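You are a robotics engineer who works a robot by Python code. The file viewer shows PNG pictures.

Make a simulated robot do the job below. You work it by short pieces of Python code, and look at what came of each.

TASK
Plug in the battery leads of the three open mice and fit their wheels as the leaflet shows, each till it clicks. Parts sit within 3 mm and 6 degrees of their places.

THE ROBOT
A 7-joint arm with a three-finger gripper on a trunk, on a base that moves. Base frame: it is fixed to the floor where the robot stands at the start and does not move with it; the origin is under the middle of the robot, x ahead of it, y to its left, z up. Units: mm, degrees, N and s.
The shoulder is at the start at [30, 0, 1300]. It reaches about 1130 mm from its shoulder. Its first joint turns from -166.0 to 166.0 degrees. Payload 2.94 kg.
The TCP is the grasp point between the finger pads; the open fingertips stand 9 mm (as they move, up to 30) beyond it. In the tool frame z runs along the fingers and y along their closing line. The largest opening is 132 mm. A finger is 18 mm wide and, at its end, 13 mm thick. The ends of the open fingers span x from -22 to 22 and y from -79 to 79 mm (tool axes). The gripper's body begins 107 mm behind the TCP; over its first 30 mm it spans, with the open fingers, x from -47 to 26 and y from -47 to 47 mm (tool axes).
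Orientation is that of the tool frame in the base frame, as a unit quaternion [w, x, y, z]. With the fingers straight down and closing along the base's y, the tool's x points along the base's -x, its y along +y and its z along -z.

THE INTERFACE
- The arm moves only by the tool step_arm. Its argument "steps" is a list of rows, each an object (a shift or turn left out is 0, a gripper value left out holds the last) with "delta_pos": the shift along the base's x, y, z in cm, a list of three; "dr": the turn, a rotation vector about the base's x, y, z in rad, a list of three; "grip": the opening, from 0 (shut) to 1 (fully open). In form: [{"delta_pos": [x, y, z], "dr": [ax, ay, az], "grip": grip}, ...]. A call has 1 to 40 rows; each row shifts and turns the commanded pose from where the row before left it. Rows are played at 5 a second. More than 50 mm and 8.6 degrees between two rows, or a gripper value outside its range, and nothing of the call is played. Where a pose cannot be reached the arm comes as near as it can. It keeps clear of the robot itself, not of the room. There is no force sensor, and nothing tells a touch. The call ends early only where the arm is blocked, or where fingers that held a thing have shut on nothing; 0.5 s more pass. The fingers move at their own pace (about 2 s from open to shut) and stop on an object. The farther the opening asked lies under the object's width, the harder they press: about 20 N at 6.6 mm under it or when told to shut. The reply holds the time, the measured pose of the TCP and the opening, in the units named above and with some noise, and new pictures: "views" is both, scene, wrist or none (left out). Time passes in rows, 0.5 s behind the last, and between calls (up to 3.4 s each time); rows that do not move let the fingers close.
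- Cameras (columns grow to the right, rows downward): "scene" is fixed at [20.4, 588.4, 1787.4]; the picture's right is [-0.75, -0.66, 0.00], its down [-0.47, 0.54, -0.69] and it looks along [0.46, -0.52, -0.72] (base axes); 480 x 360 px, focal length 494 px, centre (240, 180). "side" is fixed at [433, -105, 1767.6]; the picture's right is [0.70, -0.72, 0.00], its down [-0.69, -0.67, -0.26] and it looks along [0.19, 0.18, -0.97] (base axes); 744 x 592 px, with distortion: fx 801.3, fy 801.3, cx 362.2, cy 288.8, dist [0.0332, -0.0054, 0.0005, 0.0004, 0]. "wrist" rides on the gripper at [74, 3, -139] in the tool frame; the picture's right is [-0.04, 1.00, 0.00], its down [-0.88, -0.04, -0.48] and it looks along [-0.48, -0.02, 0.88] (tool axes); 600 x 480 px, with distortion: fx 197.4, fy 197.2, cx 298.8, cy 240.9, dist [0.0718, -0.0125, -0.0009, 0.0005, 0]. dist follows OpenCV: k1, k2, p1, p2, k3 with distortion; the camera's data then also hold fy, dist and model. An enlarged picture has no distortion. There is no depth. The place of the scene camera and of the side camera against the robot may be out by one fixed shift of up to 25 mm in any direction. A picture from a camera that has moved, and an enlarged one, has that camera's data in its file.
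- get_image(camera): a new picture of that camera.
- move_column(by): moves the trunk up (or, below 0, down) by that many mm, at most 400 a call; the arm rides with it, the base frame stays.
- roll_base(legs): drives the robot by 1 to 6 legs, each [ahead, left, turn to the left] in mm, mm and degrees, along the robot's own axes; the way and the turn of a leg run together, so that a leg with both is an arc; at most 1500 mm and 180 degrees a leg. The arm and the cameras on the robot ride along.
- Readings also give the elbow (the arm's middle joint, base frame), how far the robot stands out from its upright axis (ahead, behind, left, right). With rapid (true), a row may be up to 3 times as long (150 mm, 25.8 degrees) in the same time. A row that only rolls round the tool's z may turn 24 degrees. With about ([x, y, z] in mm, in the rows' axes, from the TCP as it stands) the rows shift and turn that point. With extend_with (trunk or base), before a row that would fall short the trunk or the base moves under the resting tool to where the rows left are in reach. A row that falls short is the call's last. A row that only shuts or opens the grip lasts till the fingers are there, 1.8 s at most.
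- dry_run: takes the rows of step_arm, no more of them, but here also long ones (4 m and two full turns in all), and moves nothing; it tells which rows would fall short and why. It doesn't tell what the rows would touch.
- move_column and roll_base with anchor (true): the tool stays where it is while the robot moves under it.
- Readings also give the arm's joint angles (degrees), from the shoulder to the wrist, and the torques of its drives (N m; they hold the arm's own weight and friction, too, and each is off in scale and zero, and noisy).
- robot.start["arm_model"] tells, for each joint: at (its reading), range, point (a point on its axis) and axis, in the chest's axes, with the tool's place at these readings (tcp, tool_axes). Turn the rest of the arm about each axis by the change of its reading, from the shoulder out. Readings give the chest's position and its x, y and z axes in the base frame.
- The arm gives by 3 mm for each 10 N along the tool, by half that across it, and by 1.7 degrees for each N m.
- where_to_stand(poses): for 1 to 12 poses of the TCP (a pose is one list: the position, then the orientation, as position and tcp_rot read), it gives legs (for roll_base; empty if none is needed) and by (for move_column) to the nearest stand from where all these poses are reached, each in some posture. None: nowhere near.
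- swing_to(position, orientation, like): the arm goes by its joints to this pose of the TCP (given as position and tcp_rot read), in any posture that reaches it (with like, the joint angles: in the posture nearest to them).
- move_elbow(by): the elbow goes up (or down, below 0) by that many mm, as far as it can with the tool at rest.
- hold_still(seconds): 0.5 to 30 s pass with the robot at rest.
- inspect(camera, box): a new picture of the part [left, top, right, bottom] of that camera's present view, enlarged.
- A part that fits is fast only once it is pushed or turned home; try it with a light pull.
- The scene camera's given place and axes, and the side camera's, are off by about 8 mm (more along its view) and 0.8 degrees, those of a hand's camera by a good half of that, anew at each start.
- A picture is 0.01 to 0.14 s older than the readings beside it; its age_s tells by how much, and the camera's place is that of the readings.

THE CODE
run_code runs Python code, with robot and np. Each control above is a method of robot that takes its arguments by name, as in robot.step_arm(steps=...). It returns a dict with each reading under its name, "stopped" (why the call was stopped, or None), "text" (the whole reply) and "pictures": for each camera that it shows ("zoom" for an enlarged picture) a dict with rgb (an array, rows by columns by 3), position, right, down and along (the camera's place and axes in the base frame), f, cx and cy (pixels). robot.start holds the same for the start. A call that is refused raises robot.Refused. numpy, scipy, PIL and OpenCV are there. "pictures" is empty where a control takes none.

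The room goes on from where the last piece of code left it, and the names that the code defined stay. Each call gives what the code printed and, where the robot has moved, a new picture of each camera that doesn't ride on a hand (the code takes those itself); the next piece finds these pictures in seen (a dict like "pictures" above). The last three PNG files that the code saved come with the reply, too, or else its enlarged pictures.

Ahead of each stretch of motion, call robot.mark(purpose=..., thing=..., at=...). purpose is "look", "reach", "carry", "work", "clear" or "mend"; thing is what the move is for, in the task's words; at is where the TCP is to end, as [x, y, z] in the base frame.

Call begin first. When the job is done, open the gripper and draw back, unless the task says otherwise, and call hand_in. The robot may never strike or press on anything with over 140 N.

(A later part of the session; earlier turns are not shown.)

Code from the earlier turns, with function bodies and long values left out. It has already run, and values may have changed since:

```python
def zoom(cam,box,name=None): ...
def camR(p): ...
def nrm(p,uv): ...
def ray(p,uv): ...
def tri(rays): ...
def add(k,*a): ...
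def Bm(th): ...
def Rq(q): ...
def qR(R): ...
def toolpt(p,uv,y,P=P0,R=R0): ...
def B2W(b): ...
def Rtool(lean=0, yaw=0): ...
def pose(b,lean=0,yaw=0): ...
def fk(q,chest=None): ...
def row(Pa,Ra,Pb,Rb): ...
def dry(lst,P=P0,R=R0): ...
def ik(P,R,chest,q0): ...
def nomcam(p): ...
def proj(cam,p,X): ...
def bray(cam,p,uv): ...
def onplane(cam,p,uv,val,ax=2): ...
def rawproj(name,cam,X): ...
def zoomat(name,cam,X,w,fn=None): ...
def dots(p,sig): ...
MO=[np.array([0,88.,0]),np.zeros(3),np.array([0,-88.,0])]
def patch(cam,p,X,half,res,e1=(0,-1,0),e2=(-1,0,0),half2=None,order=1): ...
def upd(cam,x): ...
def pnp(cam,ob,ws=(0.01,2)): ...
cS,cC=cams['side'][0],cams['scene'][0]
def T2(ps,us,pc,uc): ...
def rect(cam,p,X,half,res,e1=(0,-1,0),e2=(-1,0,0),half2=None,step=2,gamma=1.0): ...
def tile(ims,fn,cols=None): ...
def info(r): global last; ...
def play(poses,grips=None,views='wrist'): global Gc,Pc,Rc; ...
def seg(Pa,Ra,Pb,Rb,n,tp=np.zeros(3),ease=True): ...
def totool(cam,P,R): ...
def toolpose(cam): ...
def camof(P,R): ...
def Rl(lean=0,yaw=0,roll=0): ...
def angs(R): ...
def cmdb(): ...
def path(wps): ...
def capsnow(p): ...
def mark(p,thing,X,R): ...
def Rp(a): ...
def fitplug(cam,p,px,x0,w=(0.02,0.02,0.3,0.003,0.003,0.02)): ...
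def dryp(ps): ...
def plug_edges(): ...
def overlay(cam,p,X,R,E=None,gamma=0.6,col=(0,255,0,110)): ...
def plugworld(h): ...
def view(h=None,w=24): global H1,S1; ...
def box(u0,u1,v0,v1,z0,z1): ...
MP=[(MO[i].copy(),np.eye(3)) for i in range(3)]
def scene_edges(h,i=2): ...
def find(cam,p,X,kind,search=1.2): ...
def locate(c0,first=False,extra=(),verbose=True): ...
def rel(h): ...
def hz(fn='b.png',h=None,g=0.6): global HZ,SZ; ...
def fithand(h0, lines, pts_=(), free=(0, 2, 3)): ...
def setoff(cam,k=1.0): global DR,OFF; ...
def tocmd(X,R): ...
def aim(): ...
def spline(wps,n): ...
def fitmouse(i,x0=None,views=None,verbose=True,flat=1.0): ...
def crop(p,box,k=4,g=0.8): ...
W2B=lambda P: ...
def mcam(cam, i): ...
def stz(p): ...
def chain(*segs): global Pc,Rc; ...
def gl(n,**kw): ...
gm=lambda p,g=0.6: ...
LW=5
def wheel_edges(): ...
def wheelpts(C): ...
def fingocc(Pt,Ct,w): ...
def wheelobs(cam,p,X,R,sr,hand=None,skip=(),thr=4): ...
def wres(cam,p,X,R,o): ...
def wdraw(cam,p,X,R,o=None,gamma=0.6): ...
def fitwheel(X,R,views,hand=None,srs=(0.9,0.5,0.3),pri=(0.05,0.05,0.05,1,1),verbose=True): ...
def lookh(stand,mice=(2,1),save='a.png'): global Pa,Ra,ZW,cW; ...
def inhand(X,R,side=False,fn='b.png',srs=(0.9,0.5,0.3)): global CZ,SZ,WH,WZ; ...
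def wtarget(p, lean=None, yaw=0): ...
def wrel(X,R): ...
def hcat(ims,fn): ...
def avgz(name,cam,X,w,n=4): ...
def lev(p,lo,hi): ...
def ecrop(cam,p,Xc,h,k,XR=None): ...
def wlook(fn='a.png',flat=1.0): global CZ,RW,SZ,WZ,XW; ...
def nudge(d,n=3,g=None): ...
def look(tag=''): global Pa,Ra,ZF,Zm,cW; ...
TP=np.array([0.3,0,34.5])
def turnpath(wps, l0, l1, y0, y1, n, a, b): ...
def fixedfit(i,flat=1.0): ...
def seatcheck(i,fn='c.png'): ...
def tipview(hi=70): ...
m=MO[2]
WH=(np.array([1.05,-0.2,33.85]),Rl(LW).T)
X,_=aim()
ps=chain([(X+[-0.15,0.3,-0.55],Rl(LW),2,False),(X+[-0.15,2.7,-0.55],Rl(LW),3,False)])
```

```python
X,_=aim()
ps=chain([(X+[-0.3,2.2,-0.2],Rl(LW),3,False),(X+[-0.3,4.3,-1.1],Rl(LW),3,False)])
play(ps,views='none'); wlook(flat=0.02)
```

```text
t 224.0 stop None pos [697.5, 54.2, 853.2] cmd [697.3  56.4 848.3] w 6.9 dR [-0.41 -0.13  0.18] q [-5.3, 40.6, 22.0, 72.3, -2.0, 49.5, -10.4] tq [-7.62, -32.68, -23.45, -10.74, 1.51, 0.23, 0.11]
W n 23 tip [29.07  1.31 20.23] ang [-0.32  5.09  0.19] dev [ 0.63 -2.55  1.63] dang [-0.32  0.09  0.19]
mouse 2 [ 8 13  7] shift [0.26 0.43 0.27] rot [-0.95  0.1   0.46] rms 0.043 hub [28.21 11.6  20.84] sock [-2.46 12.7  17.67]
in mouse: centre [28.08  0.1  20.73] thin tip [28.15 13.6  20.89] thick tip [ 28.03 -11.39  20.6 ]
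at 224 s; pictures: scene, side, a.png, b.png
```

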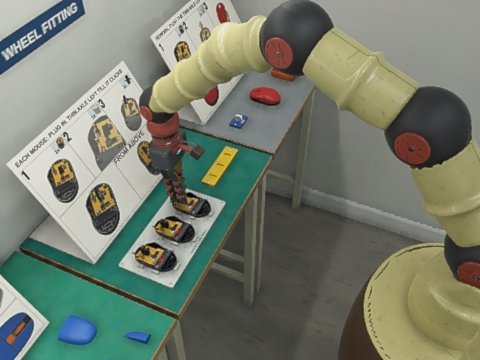

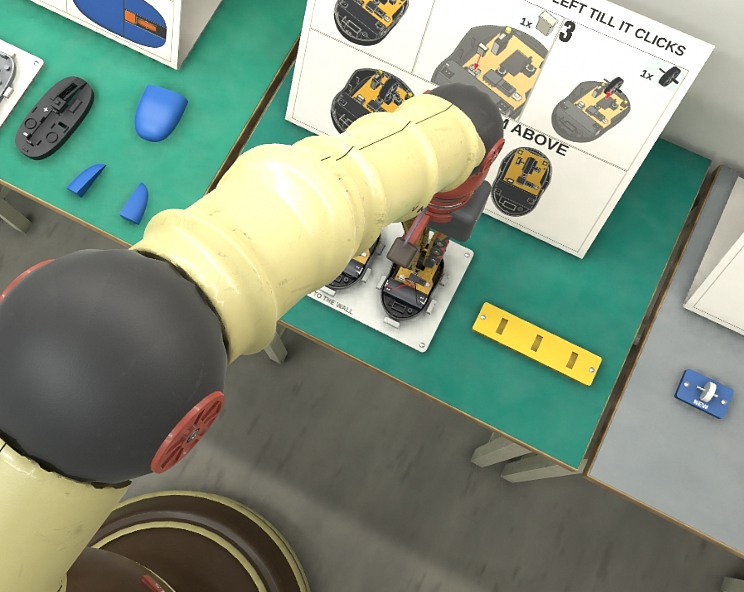

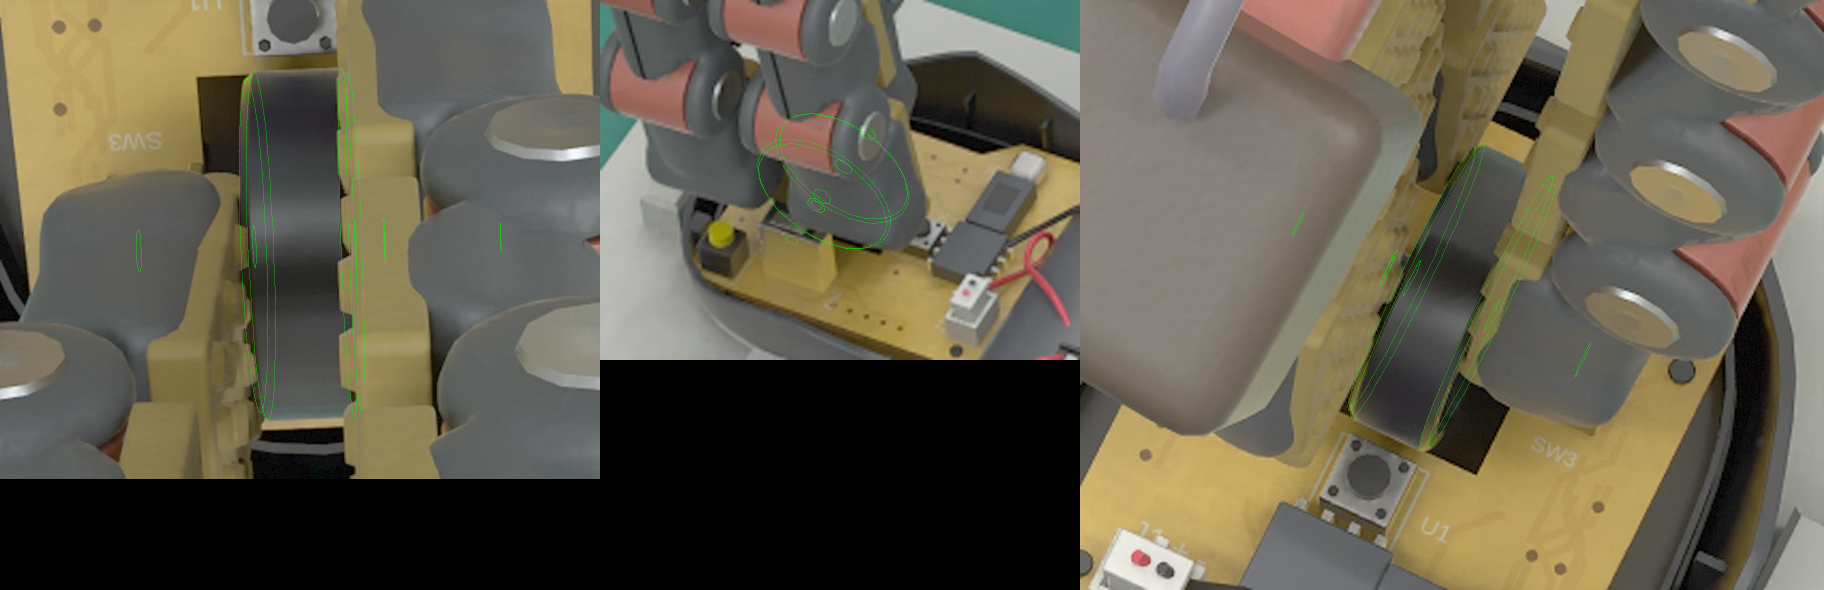

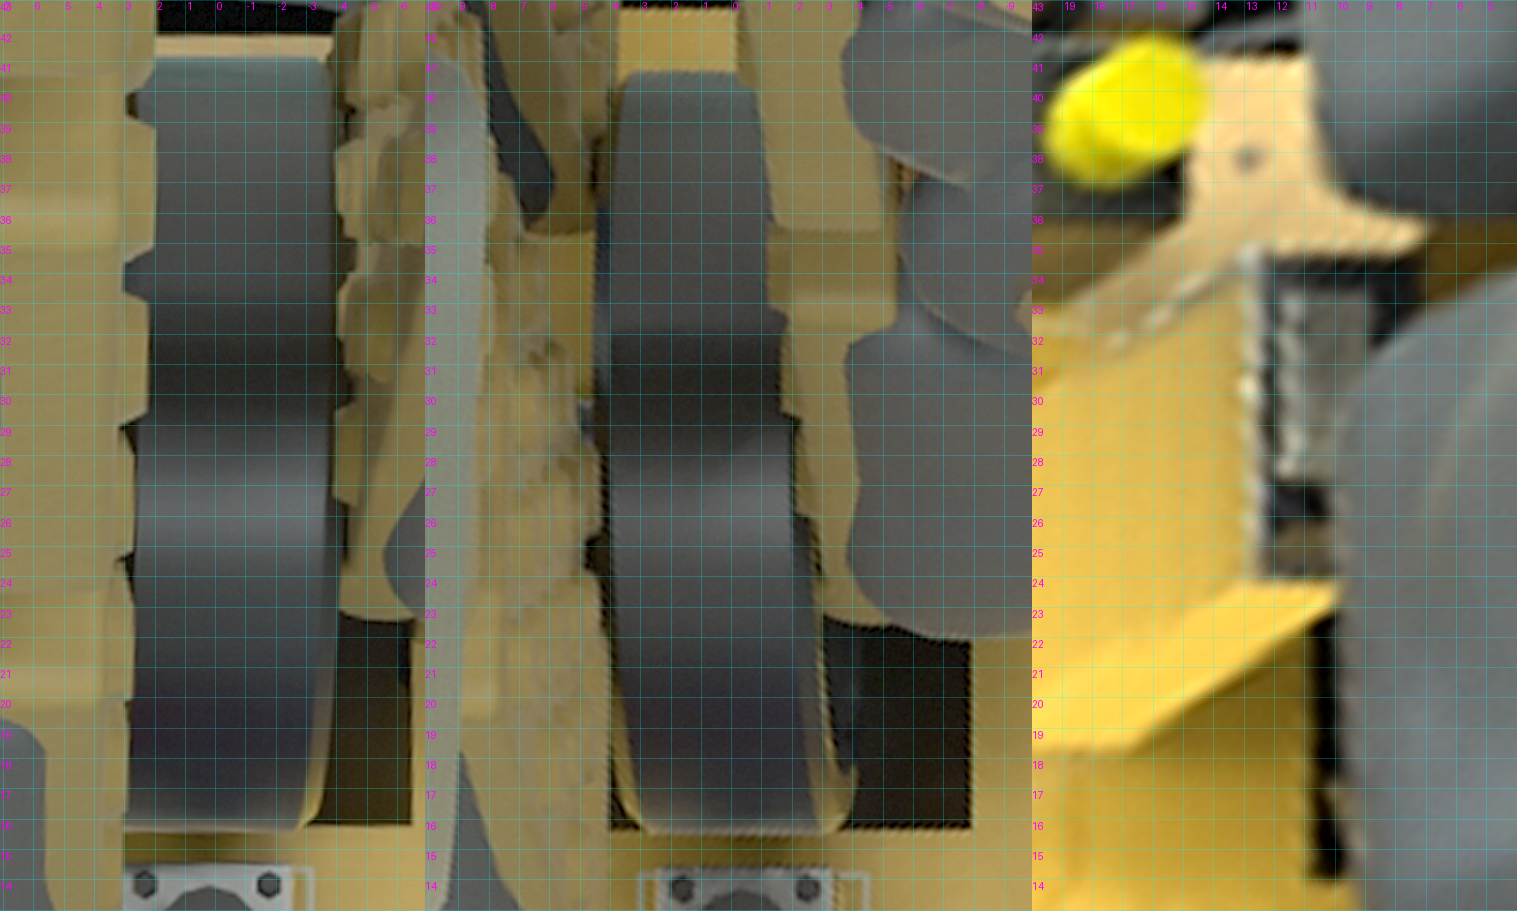

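```python
X,_=aim(); print(X-m)
ps=chain([(m+[28.45,1.0,20.0],Rl(LW),2,False),(m+[28.45,-0.4,20.7],Rl(LW),3,False)])
play(ps,views='none'); wlook(flat=0.02)
```

```text
[28.44  3.85 18.6 ]
t 225.5 stop None pos [697.9, 53.0, 852.7] cmd [698.5  52.3 850.4] w 7.2 dR [-0.09  0.04  0.17] q [-5.0, 40.7, 21.9, 72.2, -1.6, 49.8, -10.9] tq [-3.66, -35.53, -25.6, -12.05, 0.37, -0.13, 0.03]
W n 23 tip [28.8   0.39 20.48] ang [0.04 5.13 0.1 ] dev [ 0.35  0.79 -0.22] dang [0.04 0.13 0.1 ]
mouse 2 [ 8 13  7] shift [ 0.04 -0.15  0.51] rot [-0.69 -0.07  0.02] rms 0.053 hub [28.01 10.71 21.22] sock [-2.63 12.06 17.97]
in mouse: centre [28.1   0.08 20.64] thin tip [28.08 13.58 20.82] thick tip [ 28.11 -11.41  20.49]
at 226 s; pictures: scene, side, a.png, b.png
```

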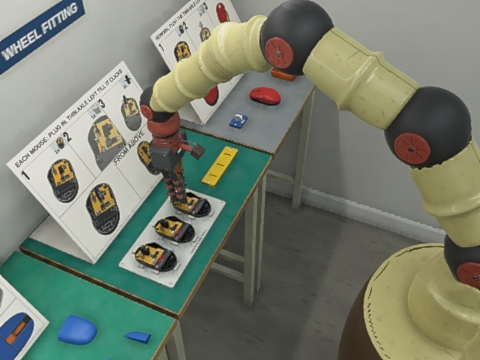

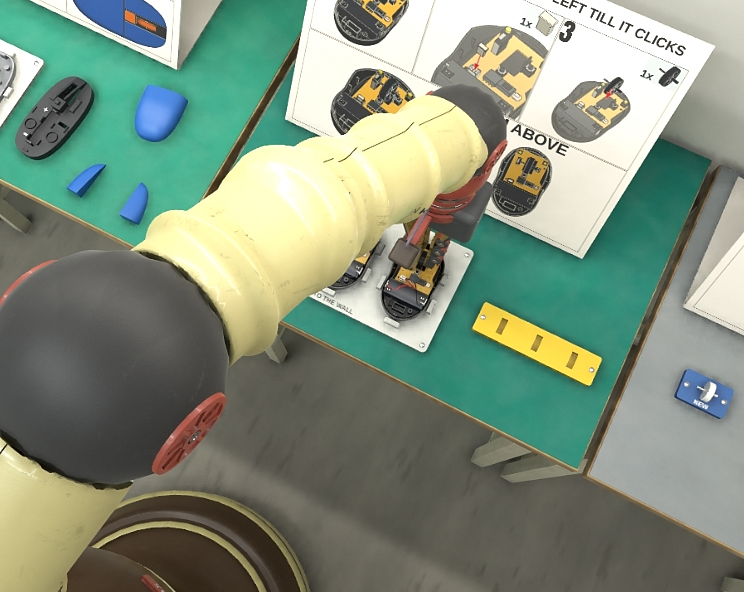

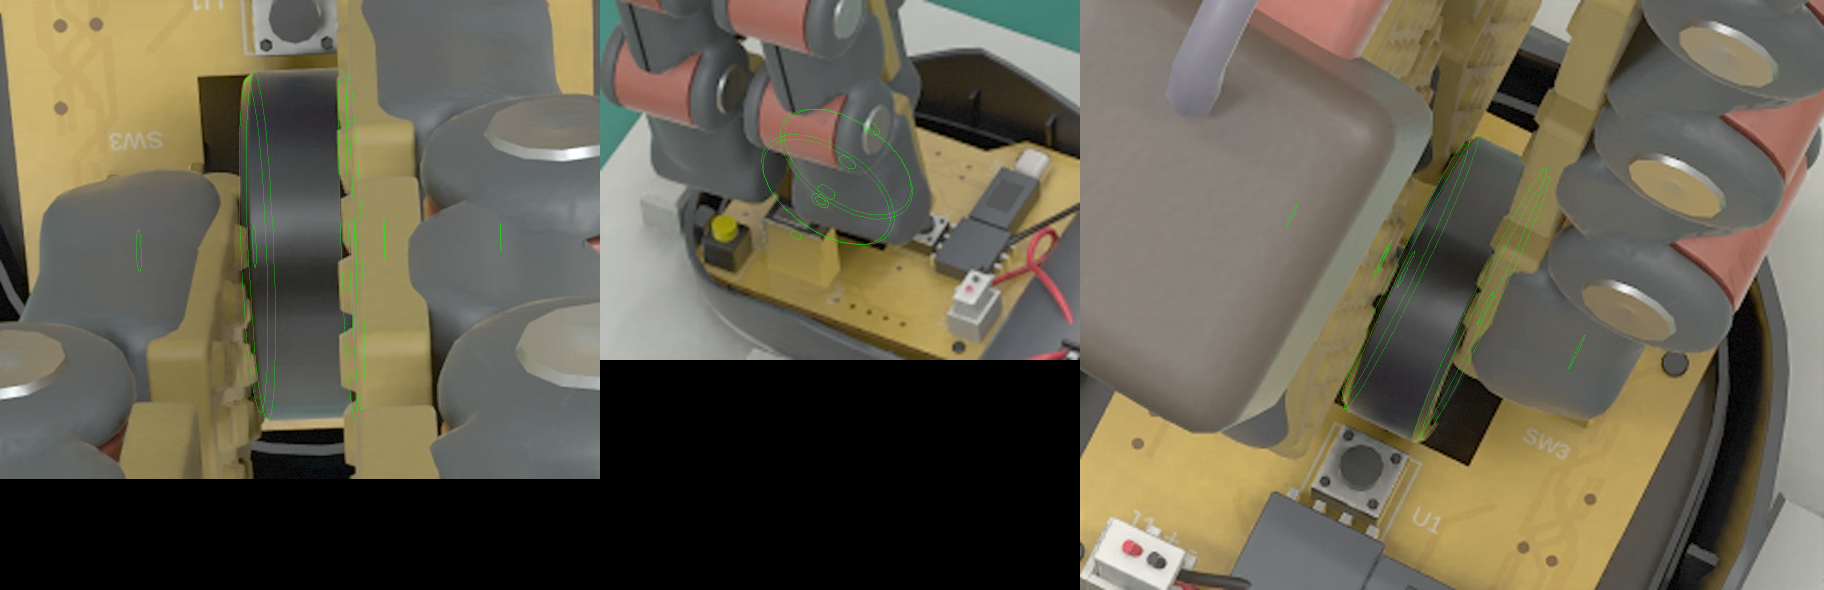

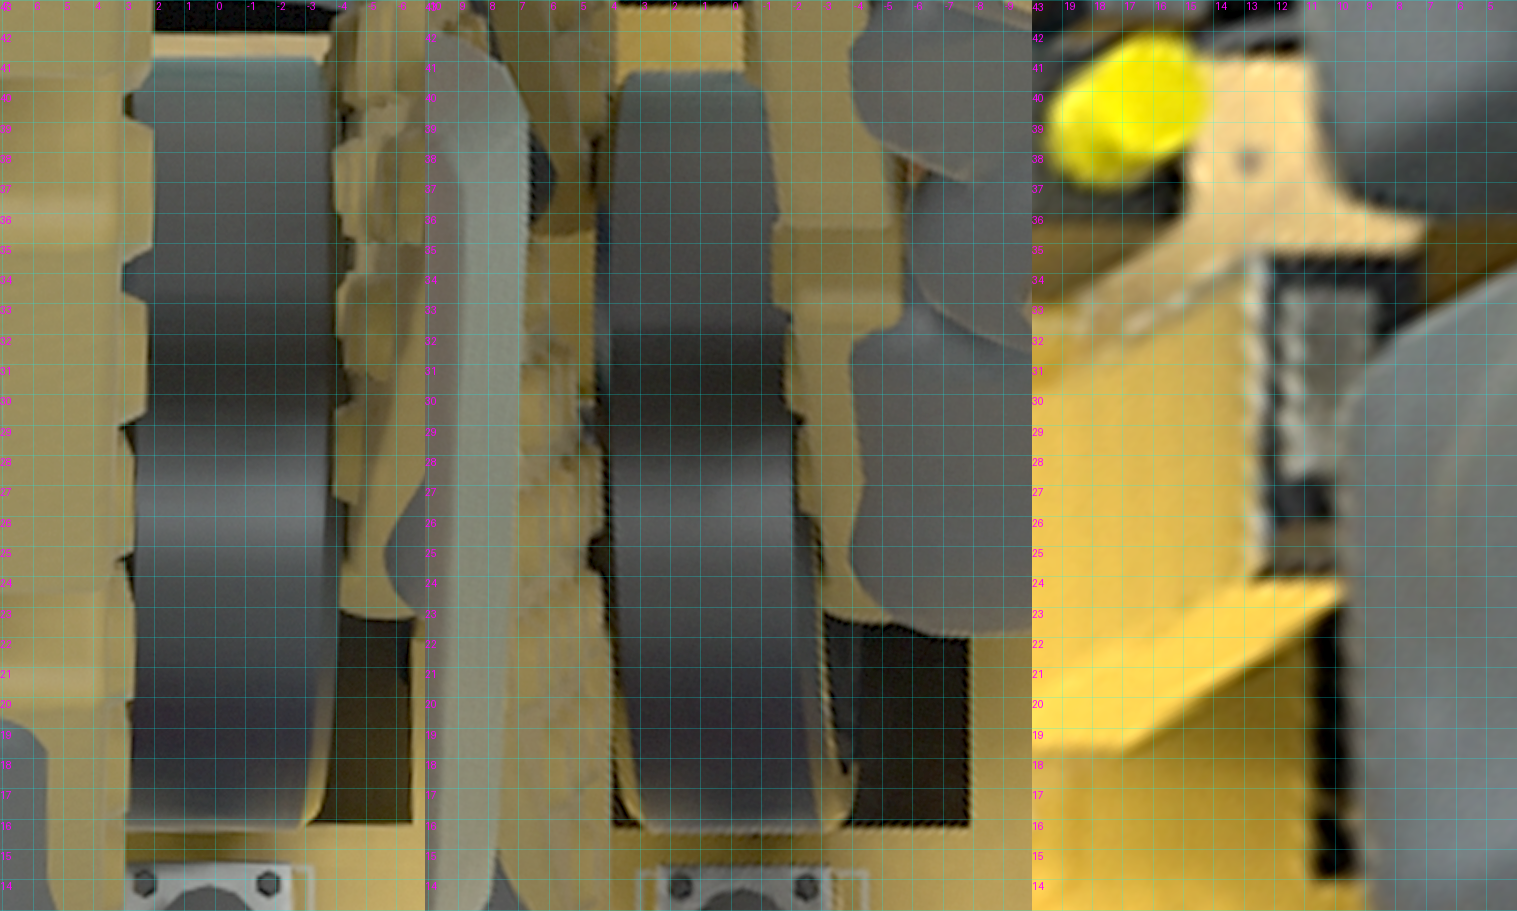

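```python
X,R=aim(); print(X, X-MO[2], LW, TP)
ps=chain([(X+[0,0,-0.5],Rl(LW),1,False)],2,[(X+[0,0,12],Rl(LW),3,False)])
print(len(ps)); print(gl(len(ps),r0=14))
print(dryp(ps))
```

```text
[ 28.45 -88.4   20.7 ] [28.45 -0.4  20.7 ] 5 [ 0.3  0.  34.5]
6
[14, None, None, None, None, None]
every row is in reach
True
at 226 s; pictures: scene, side
```

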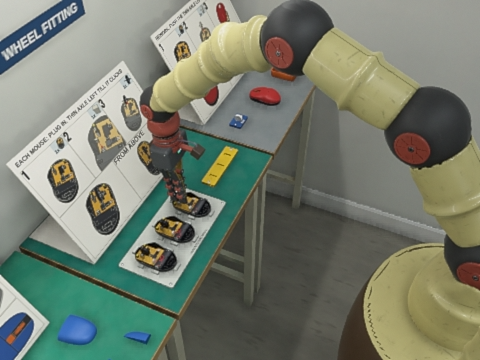

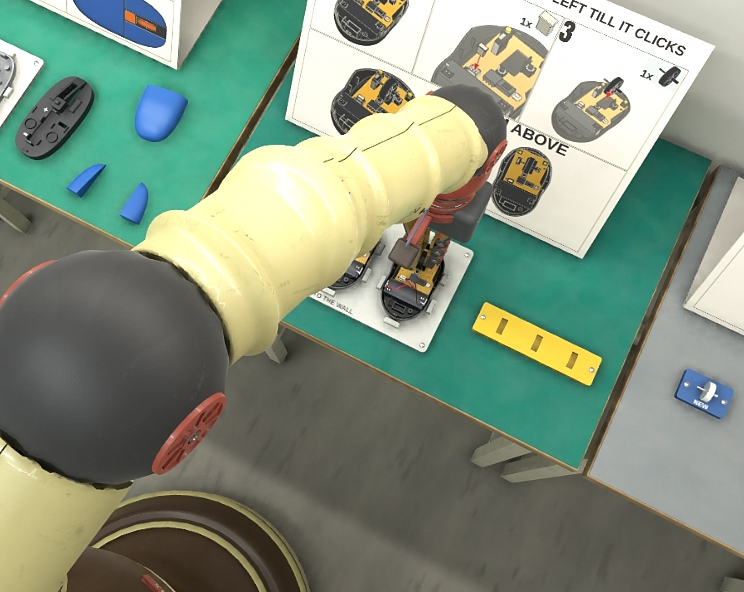

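```python
X,_=aim(); XE=X+[-30,-190,130]
ps=chain([(X+[0,0,-0.5],Rl(LW),1,False)],2,[(X+[0,0,12],Rl(LW),3,False)],([(0.3,X+[-5,-12,62],LW),(1,XE,LW)],11))
print(len(ps), dryp(ps))
mark('clear','wheel of the right mouse',XE,Rl(LW))
r=play(ps,gl(len(ps),r0=14,r10=60),views='none')
```

```text
every row is in reach
17 True
t 230.0 stop None pos [725.4, -139.2, 982.9] cmd [ 725.4 -138.2  980.4] w 59.9 dR [-0.07 -0.08  0.17] q [10.5, 38.2, 15.4, 66.5, -2.6, 63.9, -26.2] tq [-3.77, -36.0, -26.5, -13.62, 0.23, -0.16, 0.02]
at 230 s; pictures: scene, side
```

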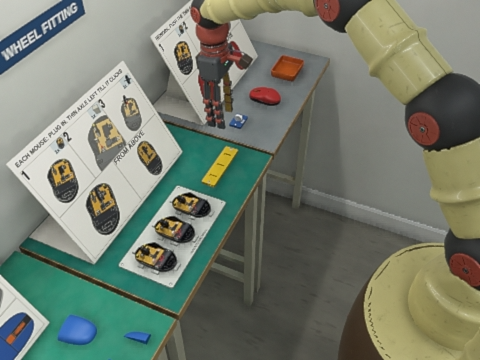

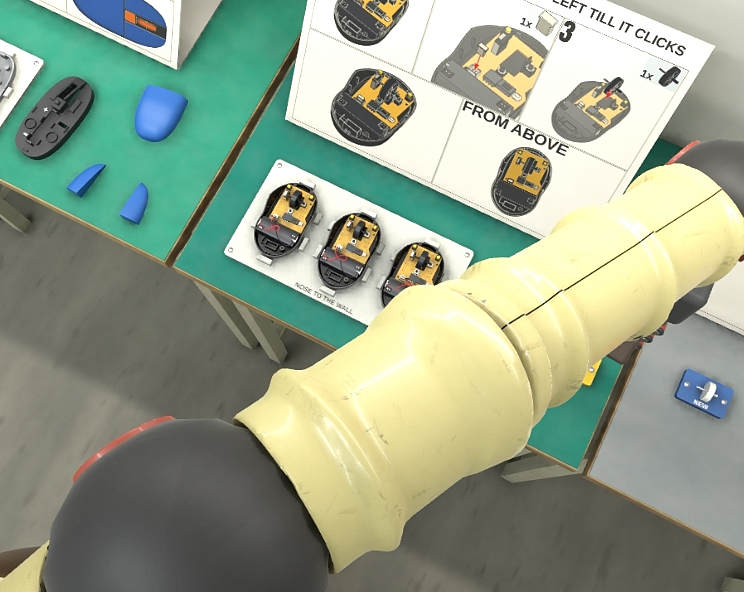

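```python
for i in range(3):
    try:
        seatcheck(i,'s%d.png'%i)
    except Exception as e:
        print(i,'err',e)
```

```text
mouse 0 [14 15] shift [-0.24  0.68 -0.03] rot [ 0.02 -0.07  0.13] rms 0.032 hub [27.72 11.34 20.81] sock [-2.93 12.67 17.57]
wheel [27.76 88.74 20.8 ] axis [ -0.57 100.     0.26] n [78, 63] med [np.float64(0.044), np.float64(0.066)]
seat 0 centre [28.02  0.   20.8 ] thin [27.97 13.5  20.83] thick [ 28.06 -11.5   20.77]
mouse 1 [15 14] shift [-0.1  -0.53 -0.08] rot [0.05 0.   0.21] rms 0.039 hub [27.87 10.16 20.73] sock [-2.79 11.45 17.53]
wheel [27.86 -0.52 20.75] axis [ -0.59 100.    -0.64] n [80, 59] med [np.float64(0.048), np.float64(0.058)]
seat 1 centre [27.95 -0.08 20.84] thin [27.92 13.42 20.74] thick [ 27.98 -11.58  20.92]
mouse 2 [15 14] shift [ 0.42  0.64 -0.09] rot [ 0.11 -0.11  0.26] rms 0.041 hub [28.33 11.33 20.78] sock [-2.32 12.6  17.53]
wheel [ 28.43 -87.39  20.68] axis [-0.95 99.99 -0.87] n [75, 55] med [np.float64(0.05), np.float64(0.046)]
seat 2 centre [28.05 -0.12 20.71] thin [27.99 13.38 20.57] thick [ 28.11 -11.62  20.83]
at 230 s; pictures: s0.png, s1.png, s2.png
```

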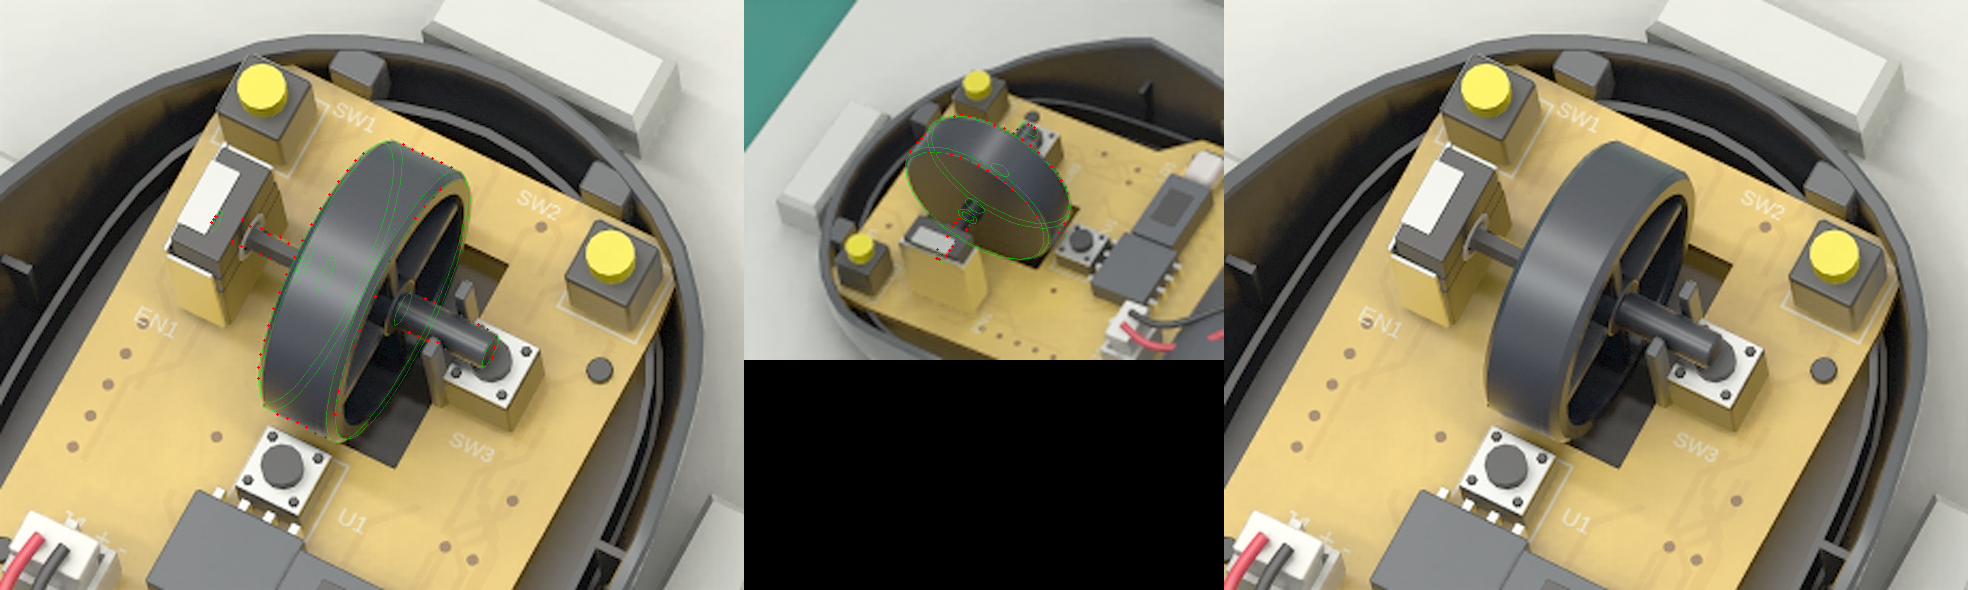

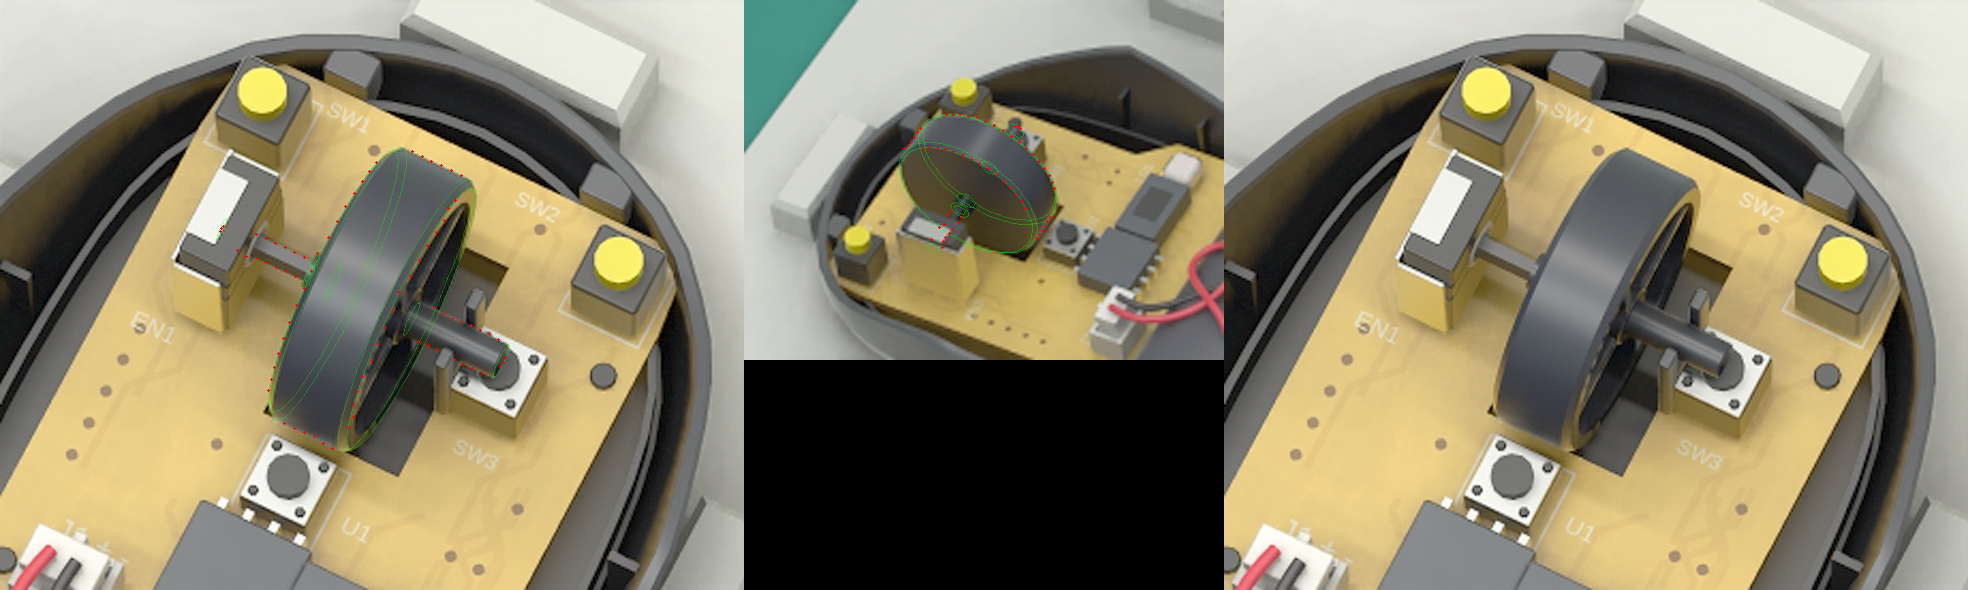

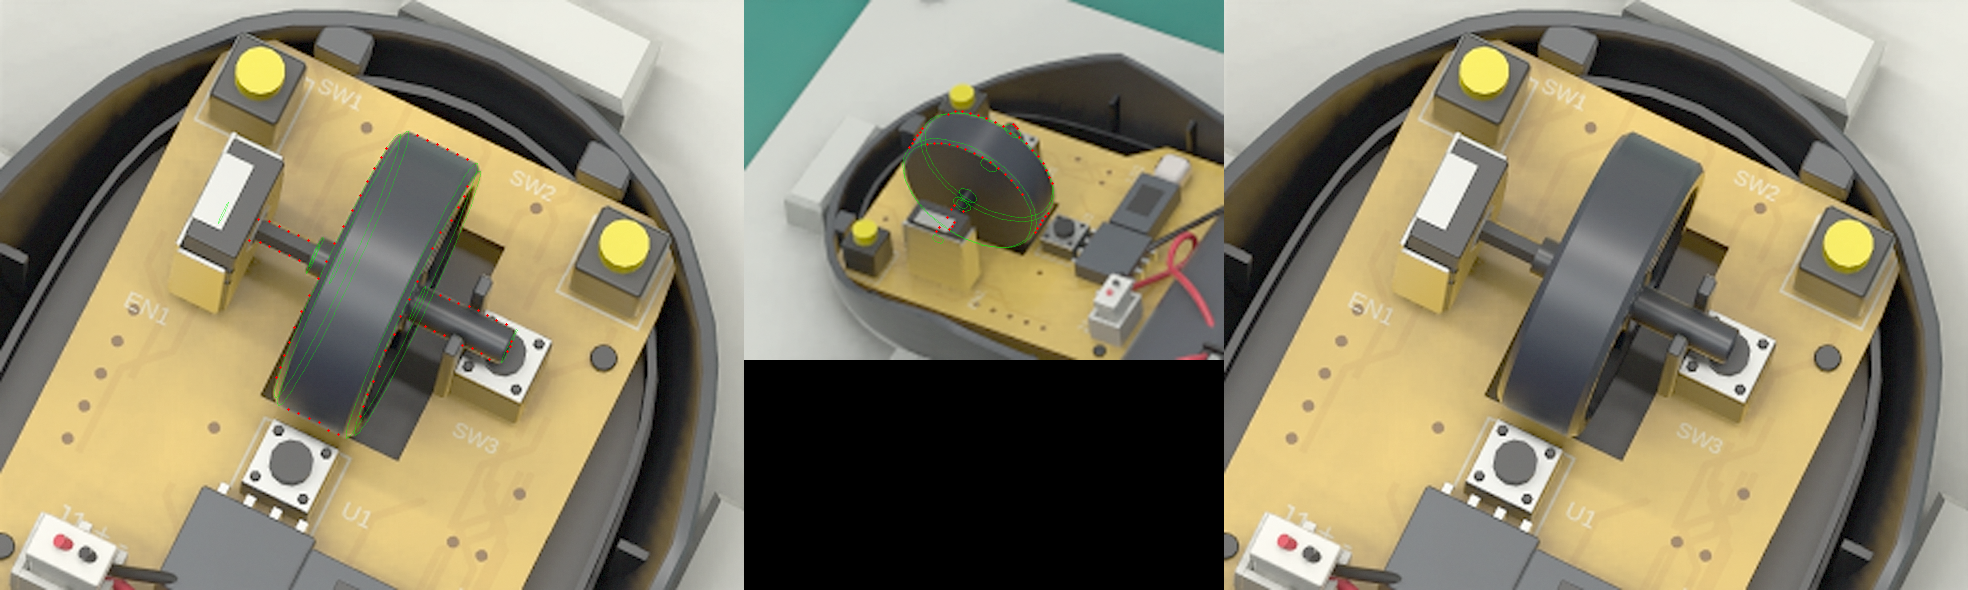

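```python
for i in range(3):
    a=zoomat('side',cS,MO[i]+[5,0,15],100); b=zoomat('scene',cC,MO[i]+[5,0,15],60)
    hcat([gm(a),gm(b)],'f%d.png'%i)
```

```text
at 230 s; pictures: f0.png, f1.png, f2.png
```

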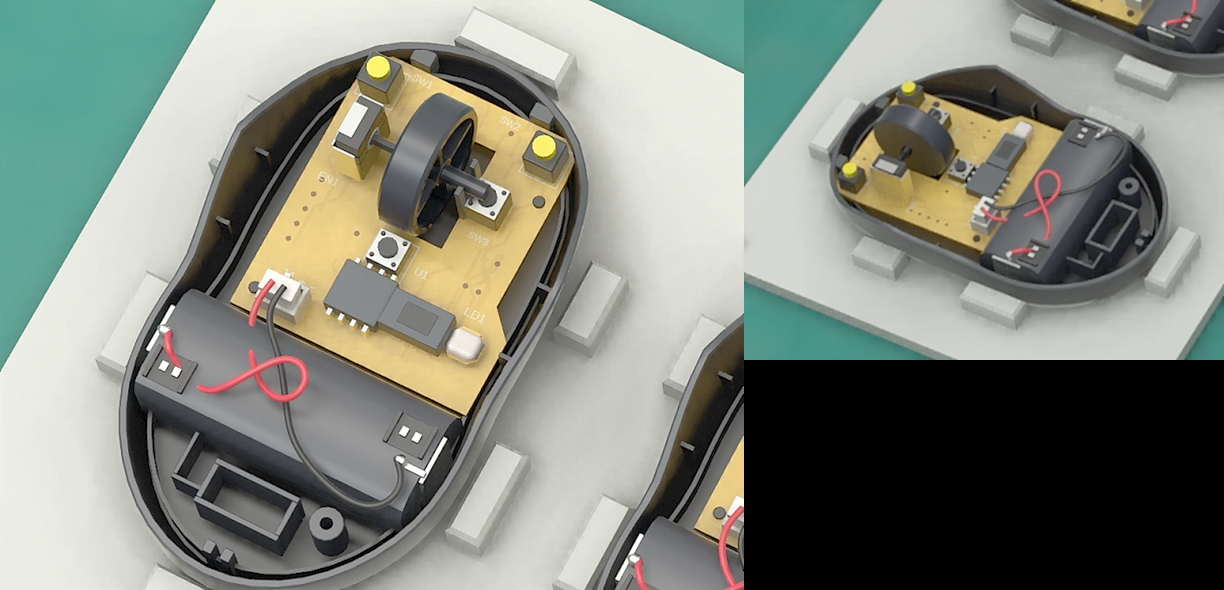

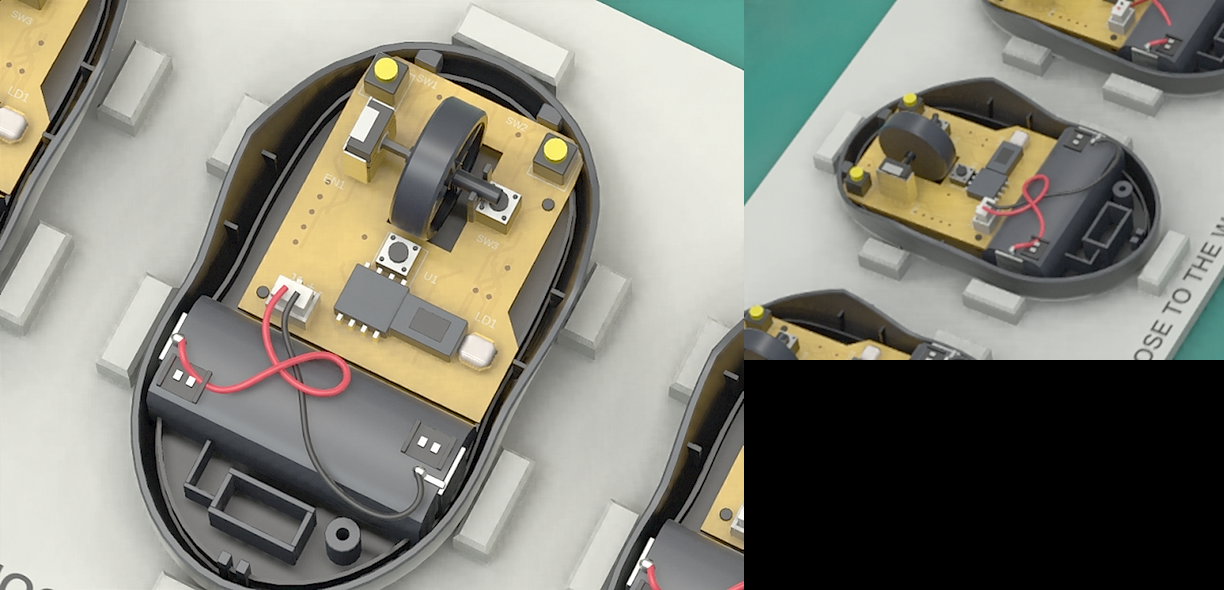

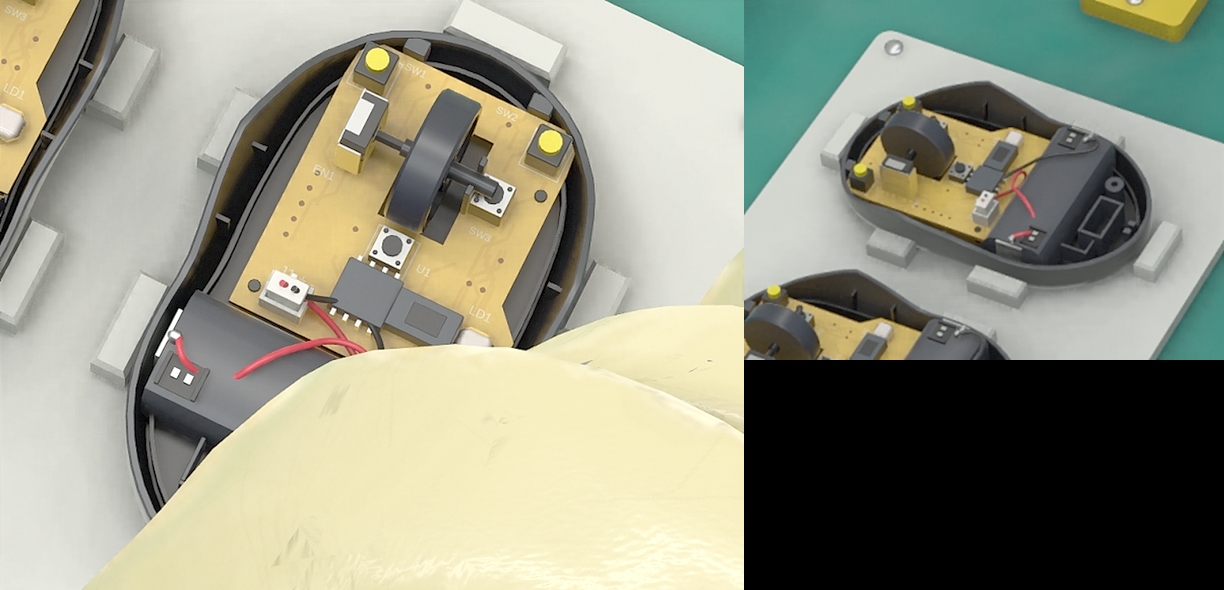

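```python
A=[];B=[]
for i in range(3):
    Pm,Rm=MP[i]; Xs=Pm+Rm@[-2.65,12.0,18.5]
    A.append(gm(zoomat('side',cS,Xs,16),1.0).resize((620,493)))
    B.append(gm(zoomat('scene',cC,Xs,10),1.0).resize((620,465)))
hcat(A,'pa.png'); hcat(B,'pb.png')
zoom('side',[290,0,720,260],'leaf.png');
```

```text
at 230 s; pictures: pa.png, pb.png, leaf.png
```

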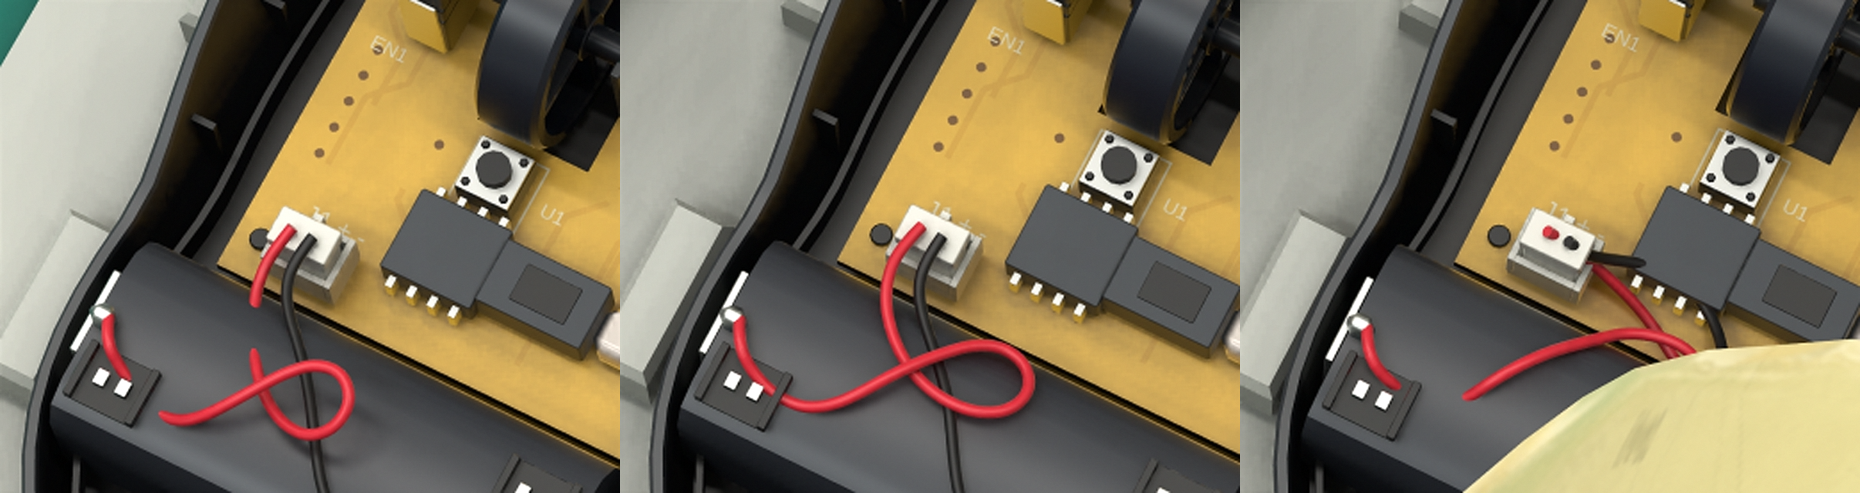

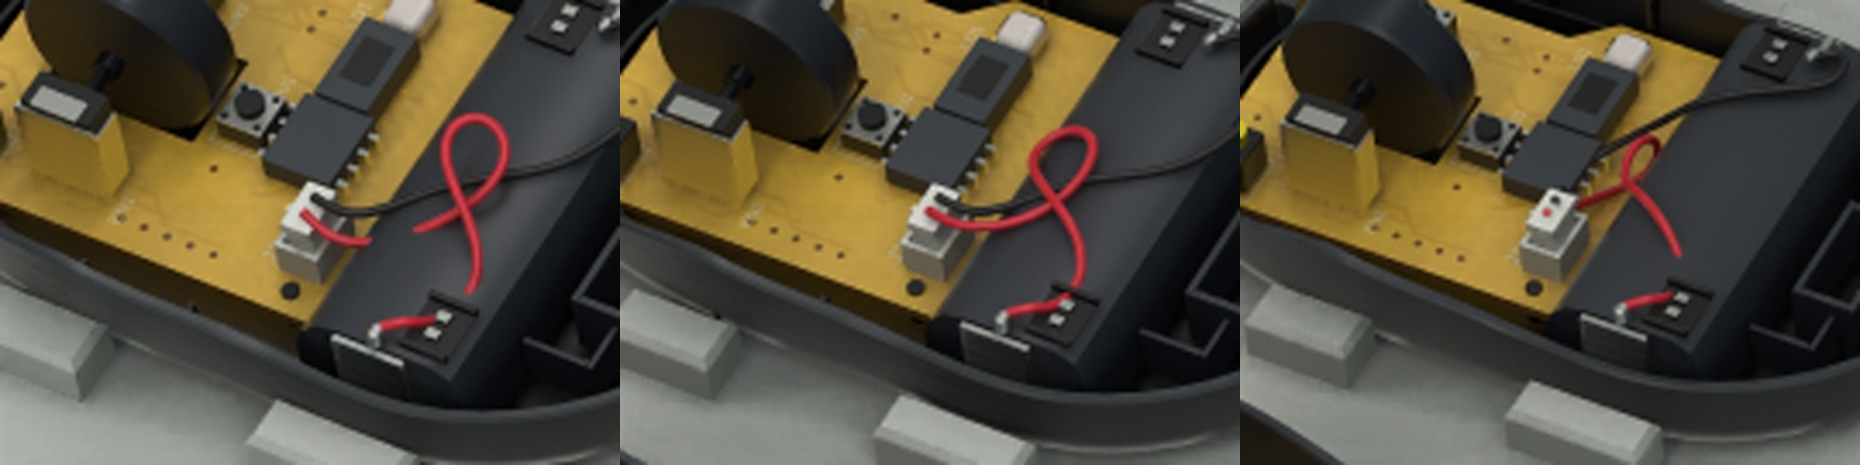

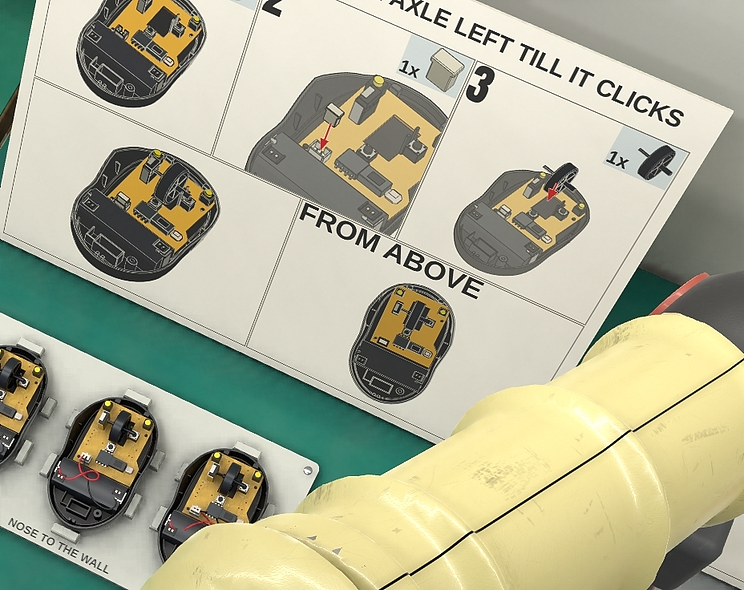

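Request:
hand_in()

```text
Handed in.
```

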